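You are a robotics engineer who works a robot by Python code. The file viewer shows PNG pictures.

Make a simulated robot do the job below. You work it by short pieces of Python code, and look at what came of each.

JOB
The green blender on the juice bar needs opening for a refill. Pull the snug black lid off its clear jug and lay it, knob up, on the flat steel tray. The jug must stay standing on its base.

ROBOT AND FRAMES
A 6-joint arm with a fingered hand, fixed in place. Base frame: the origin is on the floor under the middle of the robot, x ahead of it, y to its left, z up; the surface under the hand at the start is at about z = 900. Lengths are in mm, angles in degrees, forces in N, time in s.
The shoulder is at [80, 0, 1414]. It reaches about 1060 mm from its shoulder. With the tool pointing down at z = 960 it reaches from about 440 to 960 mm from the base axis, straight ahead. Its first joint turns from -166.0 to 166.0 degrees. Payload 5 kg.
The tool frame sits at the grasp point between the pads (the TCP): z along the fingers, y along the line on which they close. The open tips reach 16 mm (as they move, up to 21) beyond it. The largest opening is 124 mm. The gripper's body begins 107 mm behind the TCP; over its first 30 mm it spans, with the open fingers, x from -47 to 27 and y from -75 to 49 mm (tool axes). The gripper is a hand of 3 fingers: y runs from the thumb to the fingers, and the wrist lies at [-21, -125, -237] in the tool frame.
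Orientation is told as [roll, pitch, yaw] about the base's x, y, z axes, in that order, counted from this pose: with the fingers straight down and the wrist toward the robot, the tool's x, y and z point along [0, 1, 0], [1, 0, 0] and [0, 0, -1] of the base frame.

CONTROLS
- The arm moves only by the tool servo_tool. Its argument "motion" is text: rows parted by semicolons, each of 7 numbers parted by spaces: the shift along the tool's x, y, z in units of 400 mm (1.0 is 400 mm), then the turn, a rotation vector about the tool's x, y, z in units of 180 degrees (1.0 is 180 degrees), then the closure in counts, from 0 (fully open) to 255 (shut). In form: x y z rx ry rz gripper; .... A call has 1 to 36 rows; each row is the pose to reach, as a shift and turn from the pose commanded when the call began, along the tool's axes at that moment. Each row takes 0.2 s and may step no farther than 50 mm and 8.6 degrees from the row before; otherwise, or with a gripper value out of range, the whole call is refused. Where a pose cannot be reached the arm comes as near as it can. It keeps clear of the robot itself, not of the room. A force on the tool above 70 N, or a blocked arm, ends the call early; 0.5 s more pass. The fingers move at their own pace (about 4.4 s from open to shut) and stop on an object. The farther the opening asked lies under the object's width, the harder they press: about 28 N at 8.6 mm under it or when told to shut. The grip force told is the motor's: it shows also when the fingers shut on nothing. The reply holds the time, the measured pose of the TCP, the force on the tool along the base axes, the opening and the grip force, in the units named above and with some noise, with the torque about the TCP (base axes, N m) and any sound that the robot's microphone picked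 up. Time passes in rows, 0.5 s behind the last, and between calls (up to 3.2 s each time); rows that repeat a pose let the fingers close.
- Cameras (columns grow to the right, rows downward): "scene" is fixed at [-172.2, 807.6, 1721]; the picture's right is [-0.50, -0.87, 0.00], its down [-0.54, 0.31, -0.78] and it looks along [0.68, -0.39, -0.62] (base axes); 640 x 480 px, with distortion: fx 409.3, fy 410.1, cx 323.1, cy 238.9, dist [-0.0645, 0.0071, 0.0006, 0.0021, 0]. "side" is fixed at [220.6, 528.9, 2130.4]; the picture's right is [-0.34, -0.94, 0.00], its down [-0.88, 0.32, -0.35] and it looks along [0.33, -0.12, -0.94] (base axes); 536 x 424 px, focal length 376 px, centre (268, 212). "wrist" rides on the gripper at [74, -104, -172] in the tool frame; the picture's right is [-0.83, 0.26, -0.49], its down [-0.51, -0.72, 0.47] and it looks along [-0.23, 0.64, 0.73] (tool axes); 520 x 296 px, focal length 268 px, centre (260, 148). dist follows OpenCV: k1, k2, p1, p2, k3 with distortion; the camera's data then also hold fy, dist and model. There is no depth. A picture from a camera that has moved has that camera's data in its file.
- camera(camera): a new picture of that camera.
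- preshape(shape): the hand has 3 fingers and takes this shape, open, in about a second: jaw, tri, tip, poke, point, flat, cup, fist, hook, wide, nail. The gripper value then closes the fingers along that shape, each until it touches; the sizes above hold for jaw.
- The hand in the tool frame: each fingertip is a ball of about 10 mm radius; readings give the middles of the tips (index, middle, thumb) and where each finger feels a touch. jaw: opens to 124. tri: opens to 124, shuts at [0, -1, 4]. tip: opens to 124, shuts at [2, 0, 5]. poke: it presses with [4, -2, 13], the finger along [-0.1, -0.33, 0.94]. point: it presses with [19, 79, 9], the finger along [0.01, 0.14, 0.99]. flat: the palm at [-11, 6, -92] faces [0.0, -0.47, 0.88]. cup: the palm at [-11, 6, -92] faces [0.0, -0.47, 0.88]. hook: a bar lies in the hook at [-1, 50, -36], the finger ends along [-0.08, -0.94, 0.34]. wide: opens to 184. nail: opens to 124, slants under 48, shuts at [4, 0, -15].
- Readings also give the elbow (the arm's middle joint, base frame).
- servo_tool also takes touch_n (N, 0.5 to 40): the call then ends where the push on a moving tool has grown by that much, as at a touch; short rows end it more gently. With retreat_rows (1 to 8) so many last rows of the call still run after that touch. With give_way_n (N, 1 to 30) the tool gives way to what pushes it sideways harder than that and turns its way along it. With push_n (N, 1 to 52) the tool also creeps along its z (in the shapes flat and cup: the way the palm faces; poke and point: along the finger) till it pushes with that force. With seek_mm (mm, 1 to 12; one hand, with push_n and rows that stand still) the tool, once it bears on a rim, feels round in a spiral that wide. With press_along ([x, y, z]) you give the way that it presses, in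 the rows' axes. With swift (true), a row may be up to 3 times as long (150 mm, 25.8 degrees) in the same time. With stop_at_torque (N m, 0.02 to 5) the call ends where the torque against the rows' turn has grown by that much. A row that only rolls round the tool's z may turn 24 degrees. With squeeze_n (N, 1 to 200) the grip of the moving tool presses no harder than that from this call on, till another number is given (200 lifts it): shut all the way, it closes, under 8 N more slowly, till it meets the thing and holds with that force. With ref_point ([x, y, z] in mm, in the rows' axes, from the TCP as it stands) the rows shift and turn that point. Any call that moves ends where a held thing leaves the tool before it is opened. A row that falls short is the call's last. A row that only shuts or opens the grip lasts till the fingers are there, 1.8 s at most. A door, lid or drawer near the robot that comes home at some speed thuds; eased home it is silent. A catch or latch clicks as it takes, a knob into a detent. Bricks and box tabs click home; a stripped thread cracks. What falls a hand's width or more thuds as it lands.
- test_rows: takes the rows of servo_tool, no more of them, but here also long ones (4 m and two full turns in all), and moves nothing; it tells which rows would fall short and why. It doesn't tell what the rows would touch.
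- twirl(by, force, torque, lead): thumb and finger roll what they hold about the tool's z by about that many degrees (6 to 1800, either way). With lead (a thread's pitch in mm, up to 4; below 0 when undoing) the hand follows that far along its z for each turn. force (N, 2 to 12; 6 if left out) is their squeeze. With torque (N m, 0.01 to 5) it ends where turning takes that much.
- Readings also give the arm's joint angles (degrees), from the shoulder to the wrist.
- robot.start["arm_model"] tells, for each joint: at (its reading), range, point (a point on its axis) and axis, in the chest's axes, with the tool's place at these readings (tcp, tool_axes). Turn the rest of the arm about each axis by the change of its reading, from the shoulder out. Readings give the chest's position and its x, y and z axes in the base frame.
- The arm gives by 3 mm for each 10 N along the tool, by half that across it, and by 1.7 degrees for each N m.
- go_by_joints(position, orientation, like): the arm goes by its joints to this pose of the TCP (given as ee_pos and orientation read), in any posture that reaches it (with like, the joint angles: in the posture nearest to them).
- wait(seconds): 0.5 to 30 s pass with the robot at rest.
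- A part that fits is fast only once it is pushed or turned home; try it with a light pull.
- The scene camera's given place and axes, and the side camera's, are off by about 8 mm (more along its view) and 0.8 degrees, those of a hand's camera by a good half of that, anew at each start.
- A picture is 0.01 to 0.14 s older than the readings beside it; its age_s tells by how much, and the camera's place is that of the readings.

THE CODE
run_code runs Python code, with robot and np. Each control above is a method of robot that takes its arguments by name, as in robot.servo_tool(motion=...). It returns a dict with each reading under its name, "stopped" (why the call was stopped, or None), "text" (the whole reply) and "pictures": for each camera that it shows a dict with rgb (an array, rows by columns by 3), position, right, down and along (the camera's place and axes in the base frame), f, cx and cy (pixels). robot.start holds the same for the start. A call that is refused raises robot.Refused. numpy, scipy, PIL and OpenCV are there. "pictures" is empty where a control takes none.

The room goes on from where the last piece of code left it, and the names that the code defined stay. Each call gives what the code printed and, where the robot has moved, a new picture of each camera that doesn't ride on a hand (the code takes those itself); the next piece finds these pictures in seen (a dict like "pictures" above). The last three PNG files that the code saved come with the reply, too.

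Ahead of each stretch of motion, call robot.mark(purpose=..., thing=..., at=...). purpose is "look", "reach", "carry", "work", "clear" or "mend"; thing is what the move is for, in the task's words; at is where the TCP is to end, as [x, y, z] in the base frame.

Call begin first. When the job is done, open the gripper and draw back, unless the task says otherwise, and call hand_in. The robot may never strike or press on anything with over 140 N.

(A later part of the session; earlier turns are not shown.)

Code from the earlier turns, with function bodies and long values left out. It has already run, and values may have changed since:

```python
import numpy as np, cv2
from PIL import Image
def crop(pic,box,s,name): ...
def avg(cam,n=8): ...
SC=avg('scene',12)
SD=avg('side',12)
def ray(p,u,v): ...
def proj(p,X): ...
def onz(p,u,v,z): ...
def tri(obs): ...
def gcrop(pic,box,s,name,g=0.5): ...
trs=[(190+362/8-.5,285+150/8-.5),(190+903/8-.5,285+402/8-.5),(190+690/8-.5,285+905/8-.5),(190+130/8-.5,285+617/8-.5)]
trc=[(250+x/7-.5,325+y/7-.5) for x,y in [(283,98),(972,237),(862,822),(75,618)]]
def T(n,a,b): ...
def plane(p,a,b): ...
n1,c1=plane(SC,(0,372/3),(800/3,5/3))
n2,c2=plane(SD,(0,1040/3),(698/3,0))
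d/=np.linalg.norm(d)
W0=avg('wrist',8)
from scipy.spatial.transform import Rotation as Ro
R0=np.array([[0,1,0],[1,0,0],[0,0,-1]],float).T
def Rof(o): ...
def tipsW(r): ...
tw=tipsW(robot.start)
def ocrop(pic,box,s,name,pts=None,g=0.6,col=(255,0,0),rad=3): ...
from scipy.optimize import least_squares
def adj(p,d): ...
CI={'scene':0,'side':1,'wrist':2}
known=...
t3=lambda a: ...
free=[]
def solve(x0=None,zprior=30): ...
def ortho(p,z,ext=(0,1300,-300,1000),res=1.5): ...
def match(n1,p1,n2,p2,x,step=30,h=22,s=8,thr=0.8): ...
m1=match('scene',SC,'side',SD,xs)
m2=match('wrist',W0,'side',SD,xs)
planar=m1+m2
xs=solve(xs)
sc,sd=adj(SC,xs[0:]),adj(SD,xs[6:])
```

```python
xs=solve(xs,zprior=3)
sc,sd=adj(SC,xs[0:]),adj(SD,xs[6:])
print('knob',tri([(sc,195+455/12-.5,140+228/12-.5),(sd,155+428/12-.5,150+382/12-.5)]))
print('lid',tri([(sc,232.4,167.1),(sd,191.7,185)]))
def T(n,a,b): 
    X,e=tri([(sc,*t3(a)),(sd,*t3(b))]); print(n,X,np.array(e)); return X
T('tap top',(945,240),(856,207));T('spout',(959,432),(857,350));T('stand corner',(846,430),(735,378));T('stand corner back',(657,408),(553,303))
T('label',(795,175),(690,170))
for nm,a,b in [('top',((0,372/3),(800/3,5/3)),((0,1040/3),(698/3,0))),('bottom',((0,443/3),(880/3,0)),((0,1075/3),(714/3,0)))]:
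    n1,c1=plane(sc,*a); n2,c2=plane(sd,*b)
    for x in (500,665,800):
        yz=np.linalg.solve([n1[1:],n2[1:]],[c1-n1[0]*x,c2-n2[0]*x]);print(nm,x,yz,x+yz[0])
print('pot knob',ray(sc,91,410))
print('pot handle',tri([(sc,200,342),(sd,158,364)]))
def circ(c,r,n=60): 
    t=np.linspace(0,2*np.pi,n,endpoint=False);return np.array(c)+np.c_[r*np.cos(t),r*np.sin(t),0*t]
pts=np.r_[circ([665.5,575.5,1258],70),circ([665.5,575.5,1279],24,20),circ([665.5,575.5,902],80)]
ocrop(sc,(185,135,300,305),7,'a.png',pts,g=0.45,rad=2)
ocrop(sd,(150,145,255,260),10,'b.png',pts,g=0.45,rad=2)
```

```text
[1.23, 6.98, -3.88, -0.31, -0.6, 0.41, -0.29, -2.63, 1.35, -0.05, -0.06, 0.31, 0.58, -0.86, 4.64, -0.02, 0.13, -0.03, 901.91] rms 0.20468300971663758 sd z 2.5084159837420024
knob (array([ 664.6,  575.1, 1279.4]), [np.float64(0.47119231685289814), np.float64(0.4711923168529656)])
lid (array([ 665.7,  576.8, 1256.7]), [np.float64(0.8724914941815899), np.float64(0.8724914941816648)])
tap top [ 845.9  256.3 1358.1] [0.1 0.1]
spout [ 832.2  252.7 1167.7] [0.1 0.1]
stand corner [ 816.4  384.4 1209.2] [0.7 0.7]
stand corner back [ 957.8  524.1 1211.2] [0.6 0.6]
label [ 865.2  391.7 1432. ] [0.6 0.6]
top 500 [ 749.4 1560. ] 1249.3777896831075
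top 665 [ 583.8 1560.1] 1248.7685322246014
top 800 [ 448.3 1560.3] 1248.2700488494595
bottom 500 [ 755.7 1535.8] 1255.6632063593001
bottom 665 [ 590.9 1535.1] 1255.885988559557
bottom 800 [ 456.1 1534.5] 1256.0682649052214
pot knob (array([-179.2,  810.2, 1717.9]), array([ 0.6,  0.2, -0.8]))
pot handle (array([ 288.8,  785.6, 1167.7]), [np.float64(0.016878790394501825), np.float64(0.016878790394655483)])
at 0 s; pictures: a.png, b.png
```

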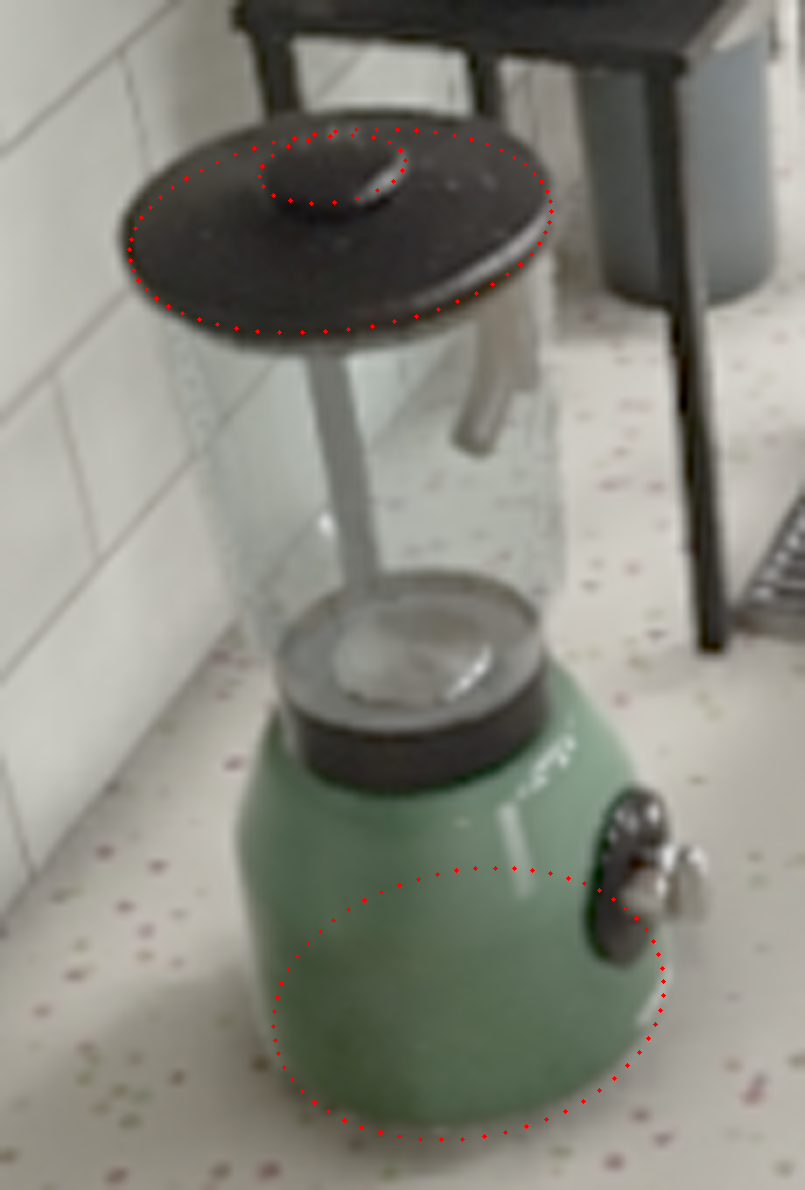

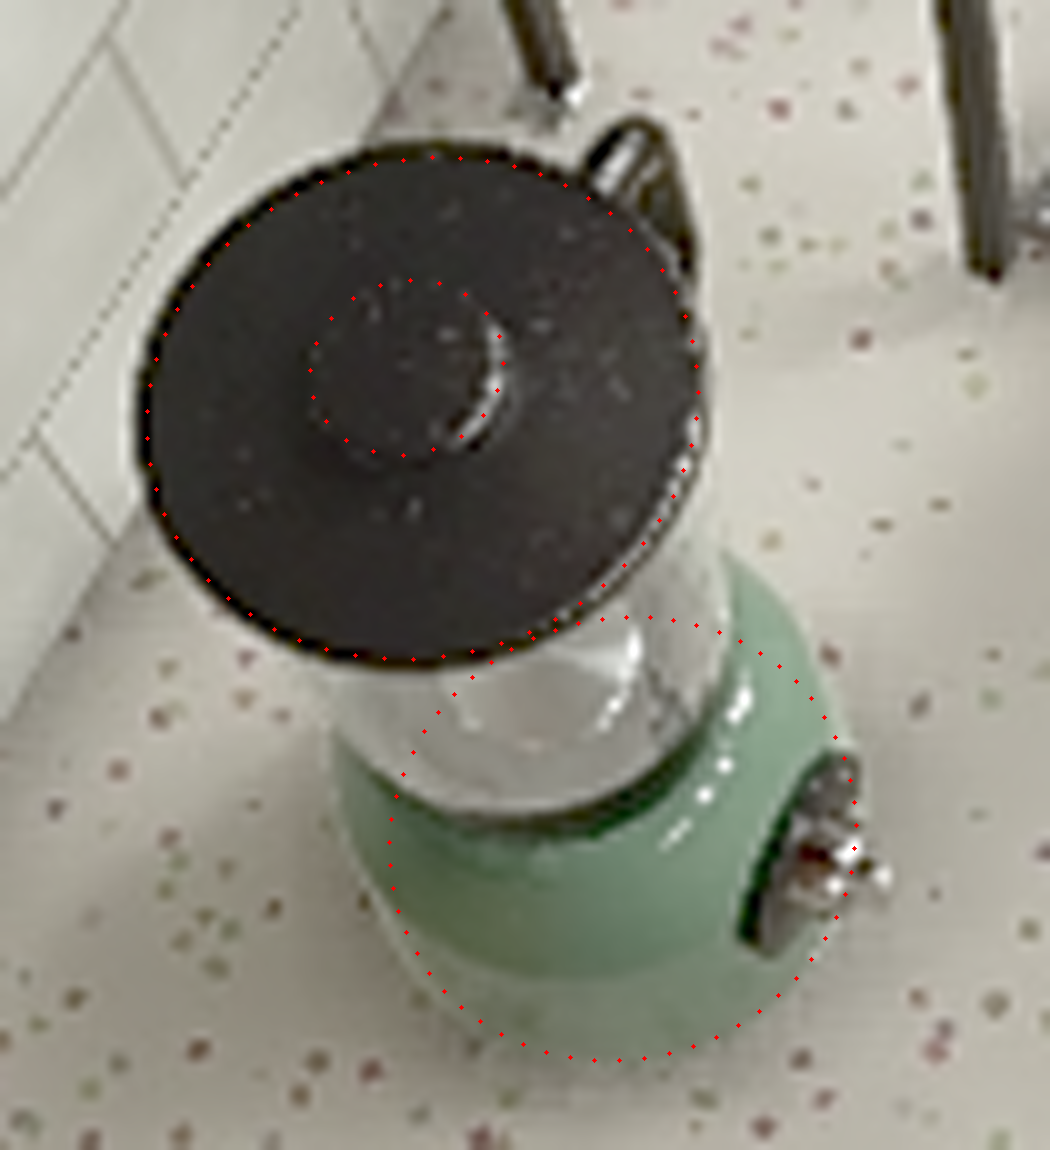

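```python
def Rt(yaw,tilt=0,roll=0):
    return Ro.from_euler('xyz',[roll,-tilt,yaw],degrees=True).as_matrix()@R0
cmd=[np.array([779.75,-69.05,1287.6]),Rt(0)]
def rows(path,base=None):
    p0,Rb=base or cmd; out=[]
    for p,R,g in path:
        d=Rb.T@(np.array(p)-p0)/400; rv=Ro.from_matrix(Rb.T@R).as_rotvec()/np.pi
        out.append(' '.join('%.5f'%v for v in (*d,*rv))+' %d'%round(g))
    return '; '.join(out)
def go(path,**k):
    global cmd,last
    r=robot.servo_tool(motion=rows(path),**k); last=r
    if r['stopped']: cmd=[np.array(r['ee_pos']),Rof(r['orientation'])]
    else: cmd=[np.array(path[-1][0],float),path[-1][1]]
    print(r['text']); return r
from math import comb
def bez(Ps,s):
    n=len(Ps)-1;return sum(comb(n,i)*s**i*(1-s)**(n-i)*np.array(p,float) for i,p in enumerate(Ps))
ease=lambda t:(1-np.cos(np.pi*t))/2
def steps(path):
    pp=[cmd]+[(np.array(p),R) for p,R,g in path]
    return max(np.linalg.norm(a[0]-b[0]) for a,b in zip(pp,pp[1:])),max(np.degrees(Ro.from_matrix(a[1].T@b[1]).magnitude()) for a,b in zip(pp,pp[1:]))
AM=robot.start['arm_model']
def fk(q):
    M=np.eye(4);pts=[]
    for i in range(7):
        a=np.array(AM['axis'][i]);p=np.array(AM['point'][i]);pts.append((M@np.r_[p,1])[:3]+[0,0,1413.5])
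        R=Ro.from_rotvec(a*np.radians(q[i]-AM['at'][i])).as_matrix();Tm=np.eye(4);Tm[:3,:3]=R;Tm[:3,3]=p-R@p;M=M@Tm
    return (M@np.r_[AM['tcp'],1])[:3]+[0,0,1413.5],M[:3,:3]@np.array(AM['tool_axes']).T,np.array(pts)
def ik(p,R,q0):
    f=lambda q:np.r_[fk(q)[0]-p,300*Ro.from_matrix(R.T@fk(q)[1]).as_rotvec(),q[2]]
    return least_squares(f,q0).x
Ps=[[779.75,-69.05,1287.6,0,0],[660,50,1300,10,22],[560,370,1335,36,24],[661,536,1330,45,0]]
N=26;path=[]
for i in range(1,N+1):
    s=ease(i/N);v=bez(Ps,s);path.append((v[:3],Rt(v[3],v[4]),85*min(1,i/16)))
print(steps(path));q=np.array(AM['at'])
hb=np.array([[x,y,z] for x in(-47,31) for y in(-83,91) for z in(-137,-60,21)])
for p,R,g in path:
    q=ik(p,R,q);H=p+hb@R.T
    print(p,q,'tap',round(min(np.linalg.norm(H[:,:2]-[835,253],axis=1))),'elbow',fk(q)[2][3])
print(robot.test_rows(motion=rows(path))['text'])
```

```text
(np.float64(43.0757286965754), np.float64(3.234185811263679))
[ 778.4  -67.7 1287.7] [   8.9   56.9   -0.    94.6    6.  -114.5   -4.7] tap 292 elbow [ 444.8  -56.9 1220.2]
[ 774.5  -63.7 1288.2] [   8.6   56.2   -0.    96.2    6.1 -114.7   -4.6] tap 286 elbow [ 442.7  -55.1 1215.9]
[ 768.1  -56.8 1288.9] [   8.3   55.1   -0.    98.7    6.4 -115.    -4.5] tap 278 elbow [ 439.3  -52.1 1209. ]
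[ 759.4  -46.7 1289.9] [   7.6   53.7   -0.   102.     6.8 -115.3   -4.3] tap 266 elbow [ 434.8  -47.6 1200.2]
[ 748.5  -33.  1291.4] [   6.8   52.1   -0.   105.8    7.3 -115.8   -4.1] tap 250 elbow [ 429.4  -41.3 1190.2]
[ 735.9  -15.3 1293.2] [   5.5   50.4   -0.   109.9    7.8 -116.2   -3.7] tap 230 elbow [ 423.4  -33.1 1179.7]
[ 721.8    6.5 1295.5] [   3.8   48.7    0.   114.1    8.2 -116.7   -3.3] tap 207 elbow [ 417.1  -22.5 1169.6]
[ 706.8   32.6 1298.2] [   1.6   47.1   -0.   118.2    8.4 -117.1   -2.8] tap 181 elbow [ 410.9   -9.4 1160.4]
[ 691.3   62.9 1301.2] [  -1.1   45.8    0.   121.8    8.4 -117.5   -2.3] tap 153 elbow [ 405.1    6.6 1152.8]
[ 676.1   97.1 1304.6] [  -4.5   44.8    0.   124.8    8.  -117.9   -1.8] tap 128 elbow [ 399.7   25.4 1147.4]
[ 661.7  134.5 1308.1] [  -8.5   44.3    0.   126.8    7.3 -118.1   -1.4] tap 112 elbow [ 394.6   47.  1144.3]
[ 648.6  174.4 1311.7] [ -12.8   44.2   -0.   127.7    6.2 -118.1   -1.1] tap 111 elbow [ 389.8   70.7 1143.9]
[ 637.6  215.9 1315.3] [ -17.4   44.6    0.   127.4    5.  -117.8   -0.9] tap 103 elbow [ 385.1   95.6 1146.2]
[ 628.9  257.9 1318.7] [ -21.8   45.5   -0.   125.8    3.9 -117.3   -0.7] tap 102 elbow [ 380.6  120.5 1151.3]
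[ 623.   299.3 1321.8] [ -25.9   46.9    0.   123.     2.9 -116.4   -0.6] tap 119 elbow [ 376.8  144.3 1159.1]
[ 619.9  339.1 1324.4] [ -29.5   48.7    0.   119.     2.3 -115.4   -0.6] tap 147 elbow [ 374.1  166.2 1169.5]
[ 619.6  376.4 1326.6] [ -32.4   50.8    0.   114.1    2.  -114.2   -0.7] tap 178 elbow [ 372.8  185.9 1182.4]
[ 621.9  410.5 1328.3] [ -34.7   53.3   -0.   108.5    2.  -112.9   -0.8] tap 207 elbow [ 372.8  203.2 1197.5]
[ 626.2  440.7 1329.4] [ -36.5   56.     0.   102.4    2.1 -111.5   -1. ] tap 232 elbow [ 374.1  218.  1214.3]
[ 632.1  466.8 1330.1] [ -37.9   58.7   -0.    96.1    2.2 -110.    -1.4] tap 254 elbow [ 376.2  230.5 1232.2]
[ 638.8  488.5 1330.4] [ -38.8   61.5    0.    89.8    2.4 -108.6   -1.7] tap 268 elbow [ 378.7  240.6 1250.5]
[ 645.6  506.  1330.5] [ -39.5   64.1    0.    83.8    2.6 -107.1   -2.1] tap 271 elbow [ 381.3  248.6 1268.2]
[ 651.8  519.3 1330.4] [ -39.9   66.4    0.    78.6    2.7 -105.8   -2.5] tap 273 elbow [ 383.6  254.5 1284. ]
[ 656.7  528.7 1330.2] [ -40.2   68.3    0.    74.4    2.8 -104.7   -2.7] tap 275 elbow [ 385.4  258.5 1296.8]
[ 659.9  534.2 1330.1] [ -40.4   69.4   -0.    71.7    2.8 -104.    -2.9] tap 276 elbow [ 386.5  260.8 1305.1]
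[ 661.  536. 1330.] [ -40.4   69.9   -0.    70.8    2.8 -103.7   -3. ] tap 276 elbow [ 386.9  261.6 1308.1]
would fall short: row 6, 7, 8, 9, 10, 11, 12, 13, 14, 15, 16, 17 (row 6: joint 5 at its end (1 is at the shoulder); short by 23.0 mm and 2.0 degrees; another posture of the arm reaches the last pose)
fingertips at the last pose, as now bent (base frame): [[705.0, 593.0, 1326.0], [723.0, 576.0, 1325.0], [610.0, 485.0, 1328.0]]
at 0 s; pictures: scene, side
```

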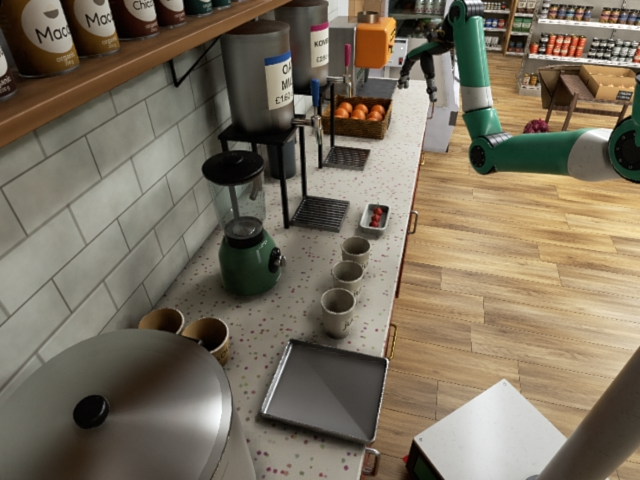

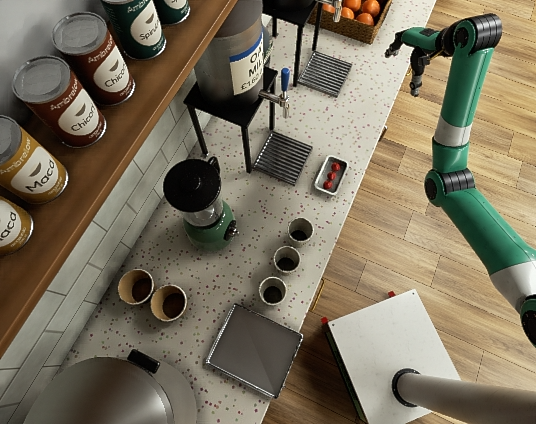

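```python
Ps=[[779.75,-69.05,1287.6,0,0],[672,50,1292,10,31],[572,370,1335,36,26],[661,536,1330,45,0]]
N=24;path=[]
for i in range(1,N+1):
    s=ease(i/N);v=bez(Ps,s);path.append((v[:3],Rt(v[3],v[4]),85*min(1,i/16)))
print(steps(path));q=np.array(AM['at']);qq=[];cl=[]
for p,R,g in path:
    q=ik(p,R,q);H=p+hb@R.T;qq.append(q[5]);cl.append(min(np.linalg.norm(H[:,:2]-[835,253],axis=1)))
print(min(qq),min(cl))
t=robot.test_rows(motion=rows(path))['text'];print(t)
if 'would fall short' not in t and min(cl)>70:
    robot.mark(purpose='reach',thing='black lid of the blender',at=[661,536,1330])
    r1=go(path)
    W1=avg('wrist',8)
    pts=np.r_[circ([665.5,575.5,1258],72),circ([665.5,575.5,1279],24,20),tipsW(r1)]
    ocrop(adj(W1,xs[12:]),(110,90,370,296),5,'a.png',pts,g=0.45,rad=2)
    ocrop(W1,(0,0,520,296),2,'b.png',g=0.8)
```

```text
(np.float64(46.625511767095304), np.float64(3.6262198319129735))
-114.40614205606619 94.30757852455146
every row is in reach
fingertips at the last pose, as now bent (base frame): [[705.0, 593.0, 1326.0], [723.0, 576.0, 1325.0], [610.0, 485.0, 1328.0]]
t: 5.1
ee_pos: [661.3, 535.5, 1329.0]
orientation: [-0.3, 0.1, 44.7]
contact_force: [-0.4, -1.0, -0.9]
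wrist_torque: [0.02, -0.02, -0.04]
finger_gap: 80.5
finger_force: 0.0
shape: jaw
fingertips: [[7.7, 51.1, 4.9], [-15.6, 50.1, 5.5], [-0.5, -52.2, 3.2]]
joint angles: [-40.5, 69.9, 0.0, 70.6, 2.5, -103.7, -2.9]
elbow: [386.7, 263.3, 1309.1]
joints allow a turn about the tool's z of: [80.0, -60.0]
chest position: [1.0, -0.7, 1413.5]
chest axes: [[1.0, 0.0, 0.0], [0.0, 1.0, 0.0], [0.0, 0.0, 1.0]]
at 5 s; pictures: scene, side, a.png, b.png
```

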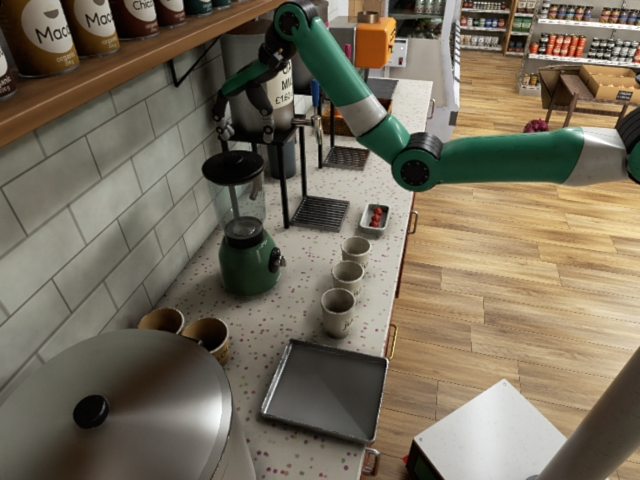

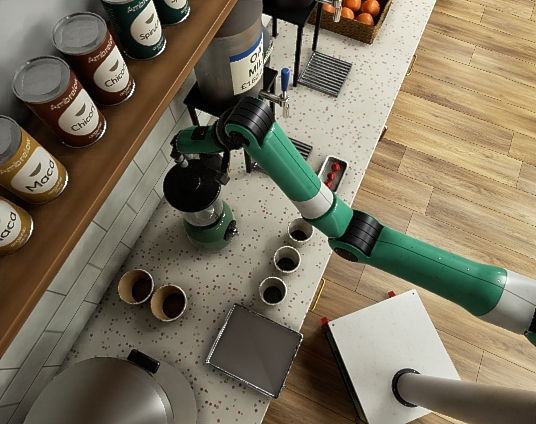

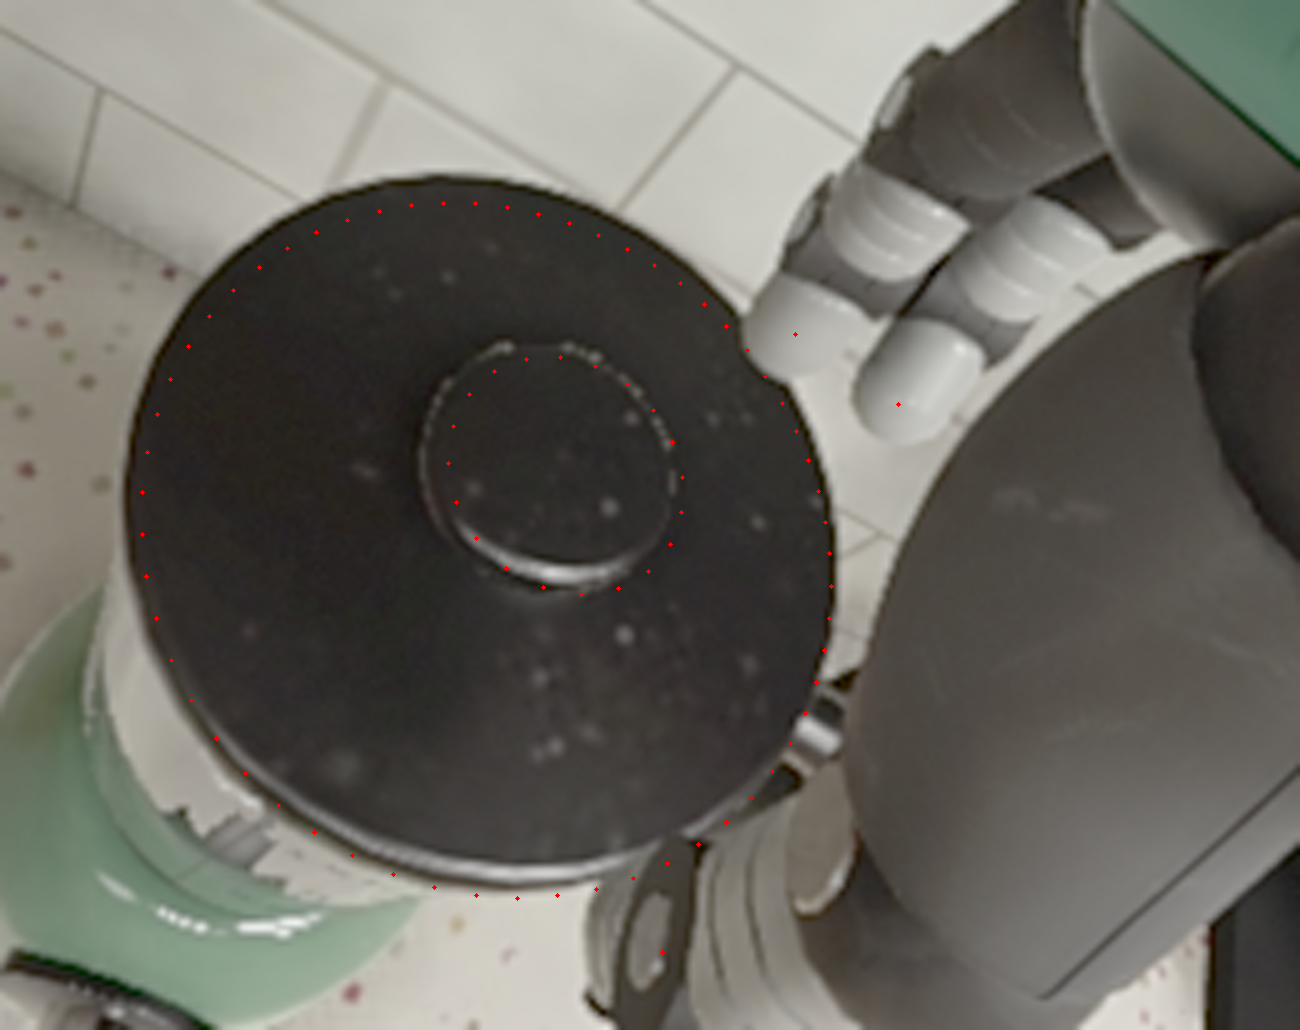

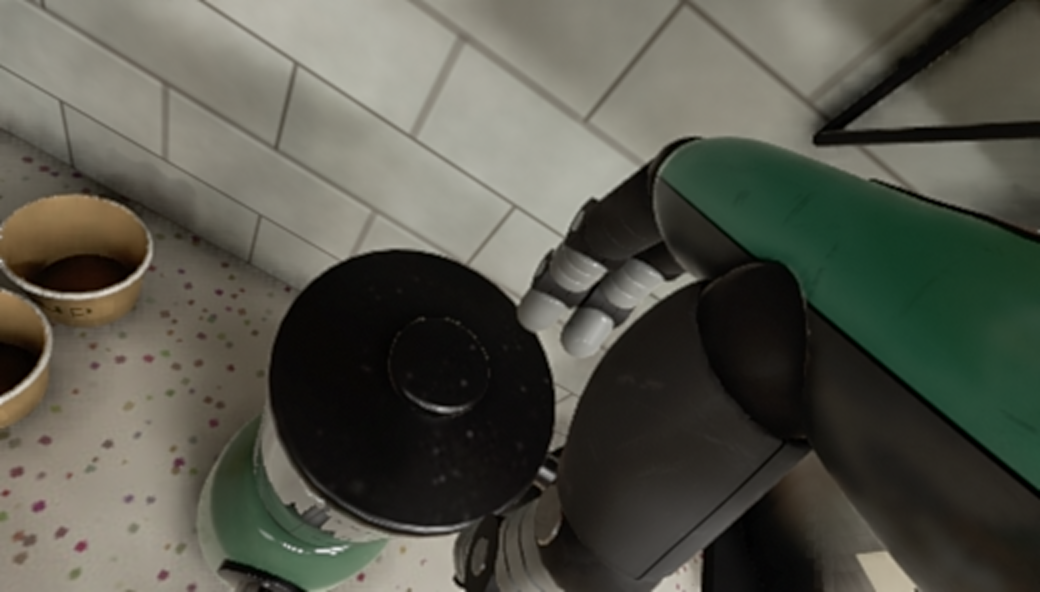

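```python
SC1=avg('scene',10);SD1=avg('side',6)
# mean wrist pose (readings are noisy)
ws=[robot.camera(camera='wrist')['pictures']['wrist'] for i in range(4)]
print([w['position'] for w in ws],W1['position'])
tw1=tipsW(r1)
m3=match('wrist',W1,'side',SD,xs,step=20);print(len(m3))
planar=m1+m2+m3
known+= [('wrist',W1,tw1[0],(110+790/5-.5,90+335/5-.5),1.5),('wrist',W1,tw1[1],(110+902/5-.5,90+398/5-.5),1.5)]
kn=[('scene',SC,(195+455/12-.5,140+228/12-.5)),('side',SD,(155+428/12-.5,150+382/12-.5)),('wrist',W1,(110+549/5-.5,90+460/5-.5))]
free.append(kn)
xs=solve(xs,zprior=3)
sc,sd,w1=adj(SC,xs[0:]),adj(SD,xs[6:]),adj(W1,xs[12:])
print(tri([(adj(p,xs[6*CI[n]:]),*uv) for n,p,uv in kn]))
ocrop(adj(SC1,xs),(190,100,290,200),11,'a.png',tw1,g=0.45,rad=2)
ocrop(adj(SD1,xs[6:]),(150,120,250,220),11,'b.png',tw1,g=0.45,rad=2)
# lid top from its specks: correlate orthophotos of wrist and side at several heights
def lo(p,z): return ortho(p,z,(585,745,497,657),0.5).mean(2)
yy,xx=np.mgrid[497:657:.5,585:745:.5];rr=np.hypot(xx-665,yy-578)
for z in range(1250,1296,3):
    a,b=[cv2.GaussianBlur(o,(0,0),2.5)-cv2.GaussianBlur(o,(0,0),6) for o in (lo(w1,z).clip(0,25),lo(sd,z).clip(0,25))]
    m=(rr>42)&(rr<60);k=rr<16
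    print(z,round(np.corrcoef(a[m],b[m])[0,1],2),round(np.corrcoef(a[k],b[k])[0,1],2))
a=((SC['f_rgb']+SC1['f_rgb'])/2)[148:178,212:254].mean(2)
Image.fromarray(cv2.resize((a*12).astype(np.float32),None,fx=22,fy=22,interpolation=cv2.INTER_CUBIC).clip(0,255).astype(np.uint8)).save('c.png')
```

```text
[array([ 535.8,  516.9, 1501. ]), array([ 535.8,  516.9, 1501. ]), array([ 535.8,  516.9, 1501. ]), array([ 535.8,  516.9, 1501. ])] [ 535.8  516.9 1501. ]
3
[-0.23, 8.59, -8.32, -0.31, -0.58, 0.44, -1.66, -1.09, -2.36, -0.08, -0.06, 0.34, 1.24, -1.02, 2.61, -0.08, -0.03, 0.0, 901.67] rms 0.22997973545535746 sd z 2.2873031927612244
(array([ 661.9,  577.9, 1280.5]), [np.float64(0.34781167560400456), np.float64(1.2106205433844286), np.float64(1.060257432914729)])
1250 0.29 -0.01
1253 0.39 0.15
1256 0.49 0.35
1259 0.59 0.51
1262 0.67 0.44
1265 0.75 0.45
1268 0.73 0.56
1271 0.6 0.59
1274 0.42 0.7
1277 0.25 0.82
1280 -0.17 0.9
1283 -0.27 0.91
1286 -0.19 0.79
1289 -0.12 0.47
1292 -0.08 0.26
1295 -0.06 0.1
at 5 s; pictures: a.png, b.png, c.png
```

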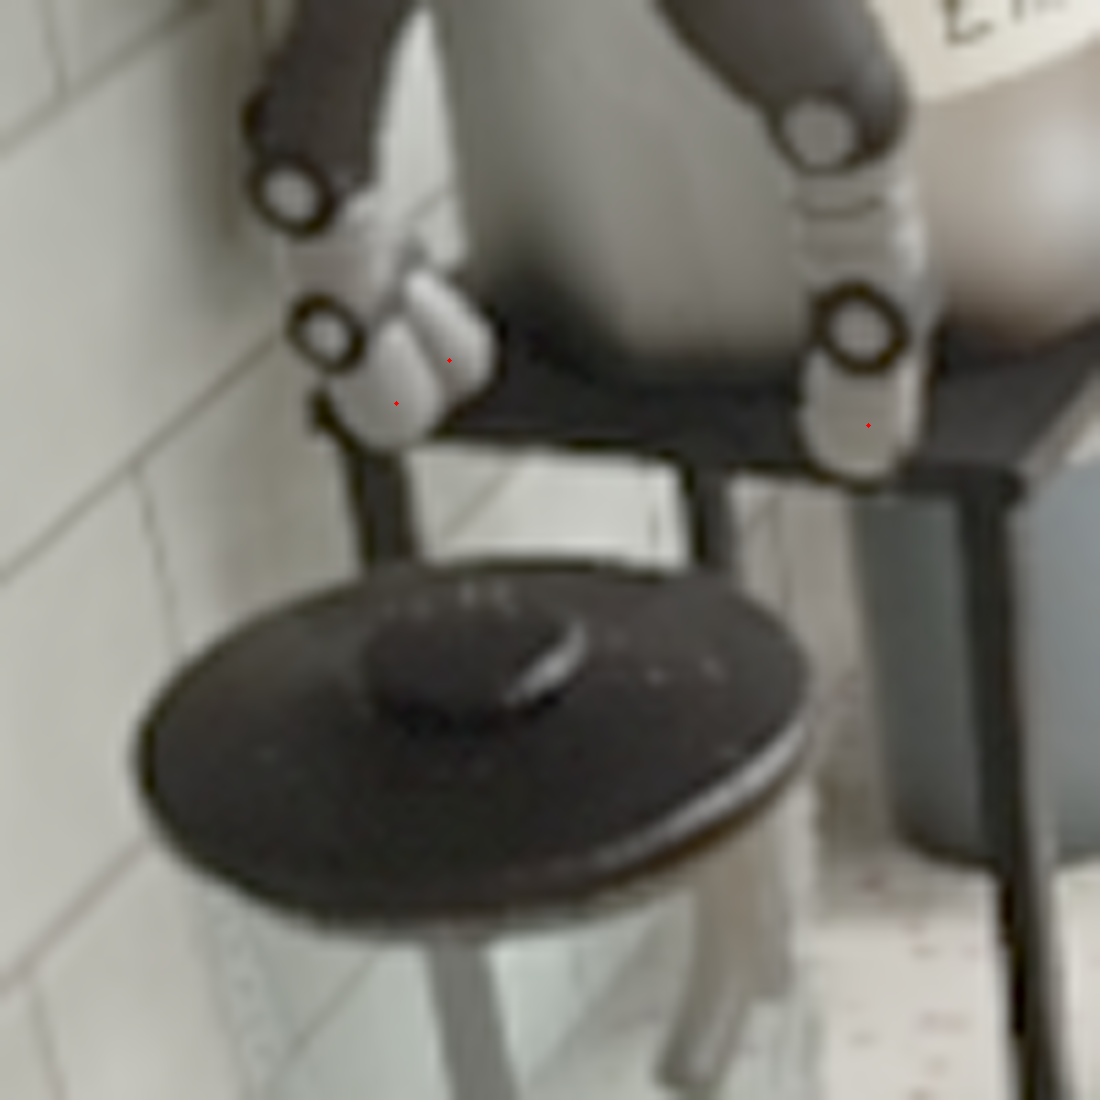

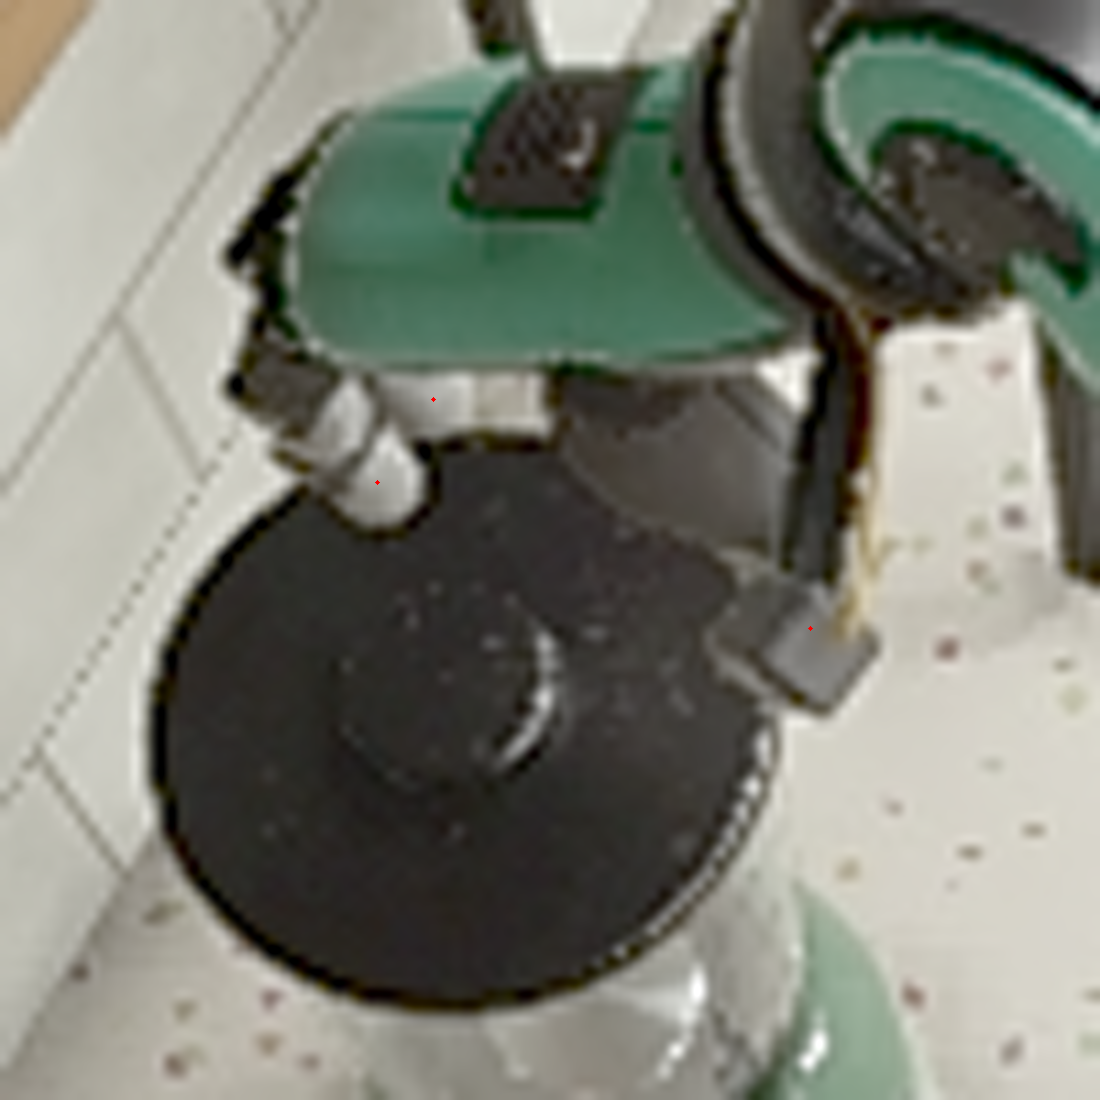

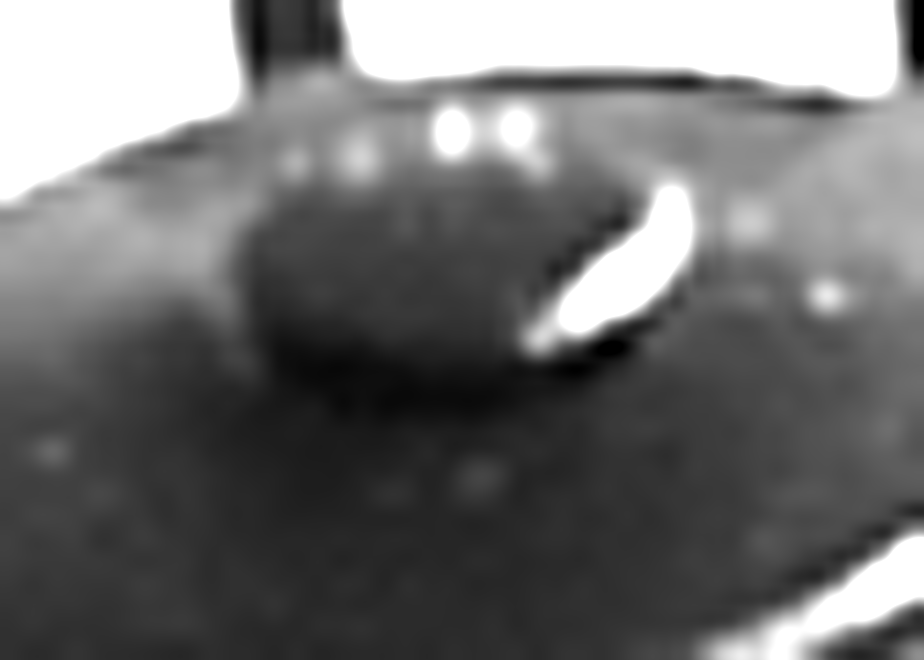

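```python
fw=lambda a:(w1,110+a[0]/5-.5,90+a[1]/5-.5); fs=lambda a:(sd,155+a[0]/12-.5,150+a[1]/12-.5); fc=lambda a:(sc,212+a[0]/22-.5,148+a[1]/22-.5)
for a,b,c in [((624,634),(590,330),(748,220)),((363,469),(437,547),(50,452)),((750,663),(622,218),None),((758,521),(480,190),None),((610,507),(478,341),None),((345,765),(680,560),None)]:
    X,e=tri([fw(a),fs(b)]);print(X,np.array(e),round(np.hypot(X[0]-662,X[1]-578)))
    if c: print('   ',tri([fc(c),fs(b)]))
def lid_img(p,z):
    o=ortho(p,z,(572,752,488,668),0.25);o=(255*(o.clip(0)/255)**.4).astype(np.uint8).copy()
    for r in (25,72): cv2.circle(o,(360,360),r*4,(255,0,0),1)
    return o[::-1]
Image.fromarray(np.hstack([lid_img(w1,1279),lid_img(sd,1279)])).save('a.png')
Image.fromarray(np.hstack([lid_img(w1,1258),lid_img(sd,1258)])).save('b.png')
```

```text
[ 665.9  543.2 1274. ] [0.5 0.5] 35
    (array([ 668.4,  543.5, 1270.6]), [np.float64(0.4605334192882284), np.float64(0.4605334192884703)])
[ 628.5  586.8 1275.7] [0.5 0.5] 35
    (array([ 639.7,  607.6, 1272.5]), [np.float64(21.836618616335077), np.float64(21.836618616334853)])
[ 689.6  529.3 1273.2] [0.3 0.3] 56
[ 709.   556.  1268.3] [0.4 0.4] 52
[ 667.8  565.5 1282.3] [0.1 0.1] 14
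[ 611.   540.3 1270.1] [0.5 0.5] 63
at 5 s; pictures: a.png, b.png
```

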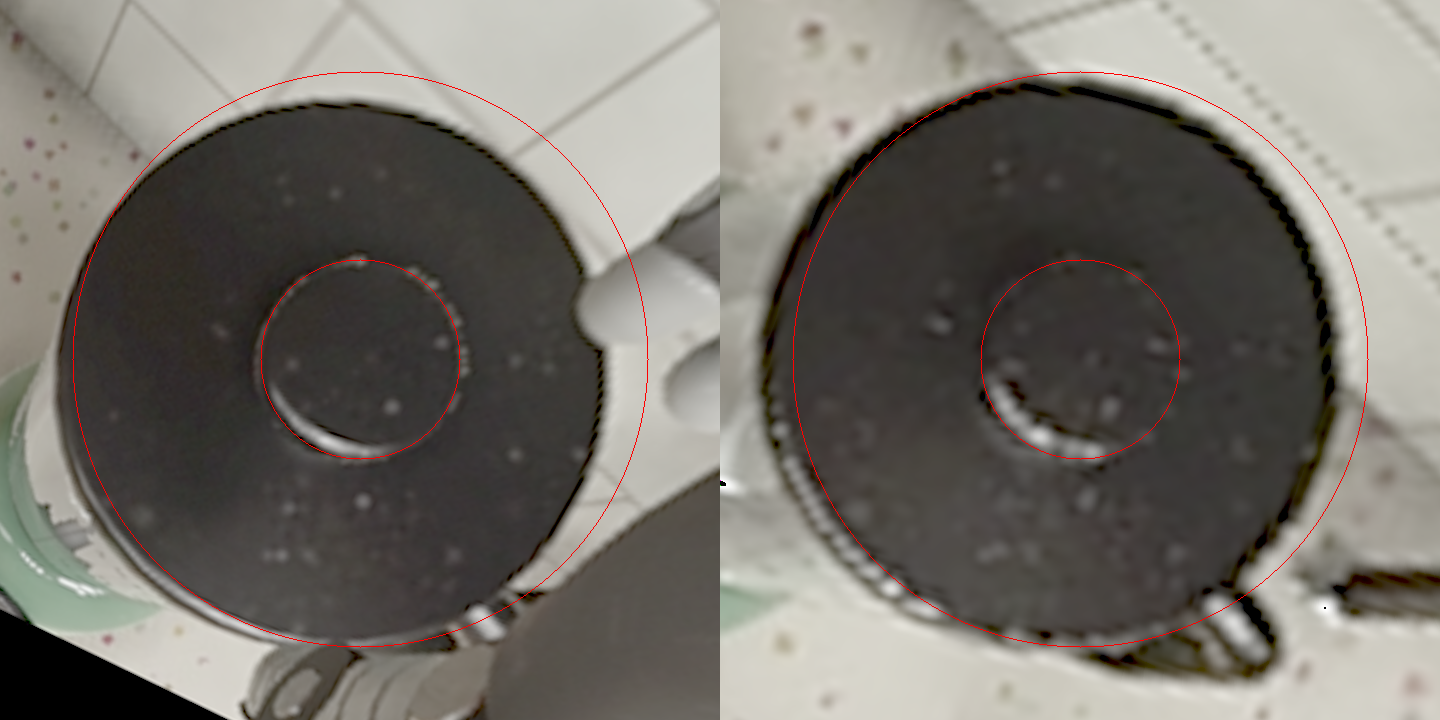

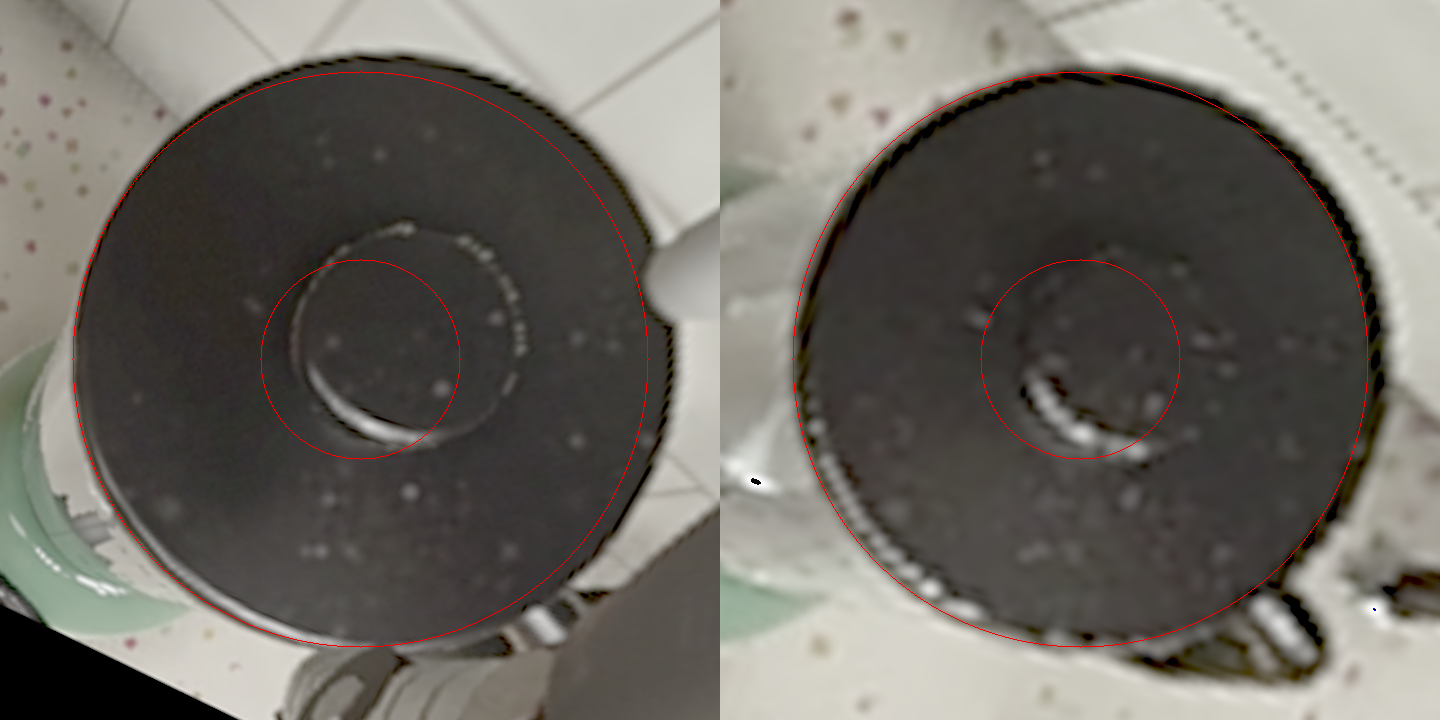

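```python
SC2=avg('scene',30);W2=avg('wrist',20)
scA=dict(sc);scA['f_rgb']=(SC2['f_rgb']*30+SC1['f_rgb']*10)/40
wA=dict(w1);wA['f_rgb']=(W2['f_rgb']*20+W1['f_rgb']*8)/28
def lid_img(p,z,k=8):
    o=ortho(p,z,(572,752,488,668),0.25).mean(2);o=np.dstack([(o*k).clip(0,255).astype(np.uint8)]*3).copy()
    for r in (25,72): cv2.circle(o,(360,360),r*4,(255,0,0),1)
    return o[::-1]
Image.fromarray(np.hstack([lid_img(wA,1268),lid_img(scA,1268)])).save('a.png')
a=scA['f_rgb'][146:190,198:268].mean(2);s=20
a=np.dstack([cv2.resize((a*10).astype(np.float32),None,fx=s,fy=s,interpolation=cv2.INTER_CUBIC).clip(0,255).astype(np.uint8)]*3).copy()
for z,r,col in[(1282,24,(255,0,0)),(1272,25.5,(0,255,0)),(1262,25.5,(0,100,255)),(1262,72,(255,0,0)),(1252,72,(0,255,0))]:
    for u,v in proj(scA,circ([662,578,z],r,40)): cv2.circle(a,(int((u+.5-198)*s),int((v+.5-146)*s)),2,col,-1)
Image.fromarray(a).save('b.png')
a=wA['f_rgb'][145:235,175:265].mean(2);s=12
a=np.dstack([cv2.resize((a*8).astype(np.float32),None,fx=s,fy=s,interpolation=cv2.INTER_CUBIC).clip(0,255).astype(np.uint8)]*3).copy()
for z,r,col in[(1282,24,(255,0,0)),(1272,25.5,(0,255,0)),(1262,25.5,(0,100,255))]:
    for u,v in proj(wA,circ([662,578,z],r,40)): cv2.circle(a,(int((u+.5-175)*s),int((v+.5-145)*s)),2,col,-1)
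Image.fromarray(a).save('c.png')
```

```text
at 5 s; pictures: a.png, b.png, c.png
```

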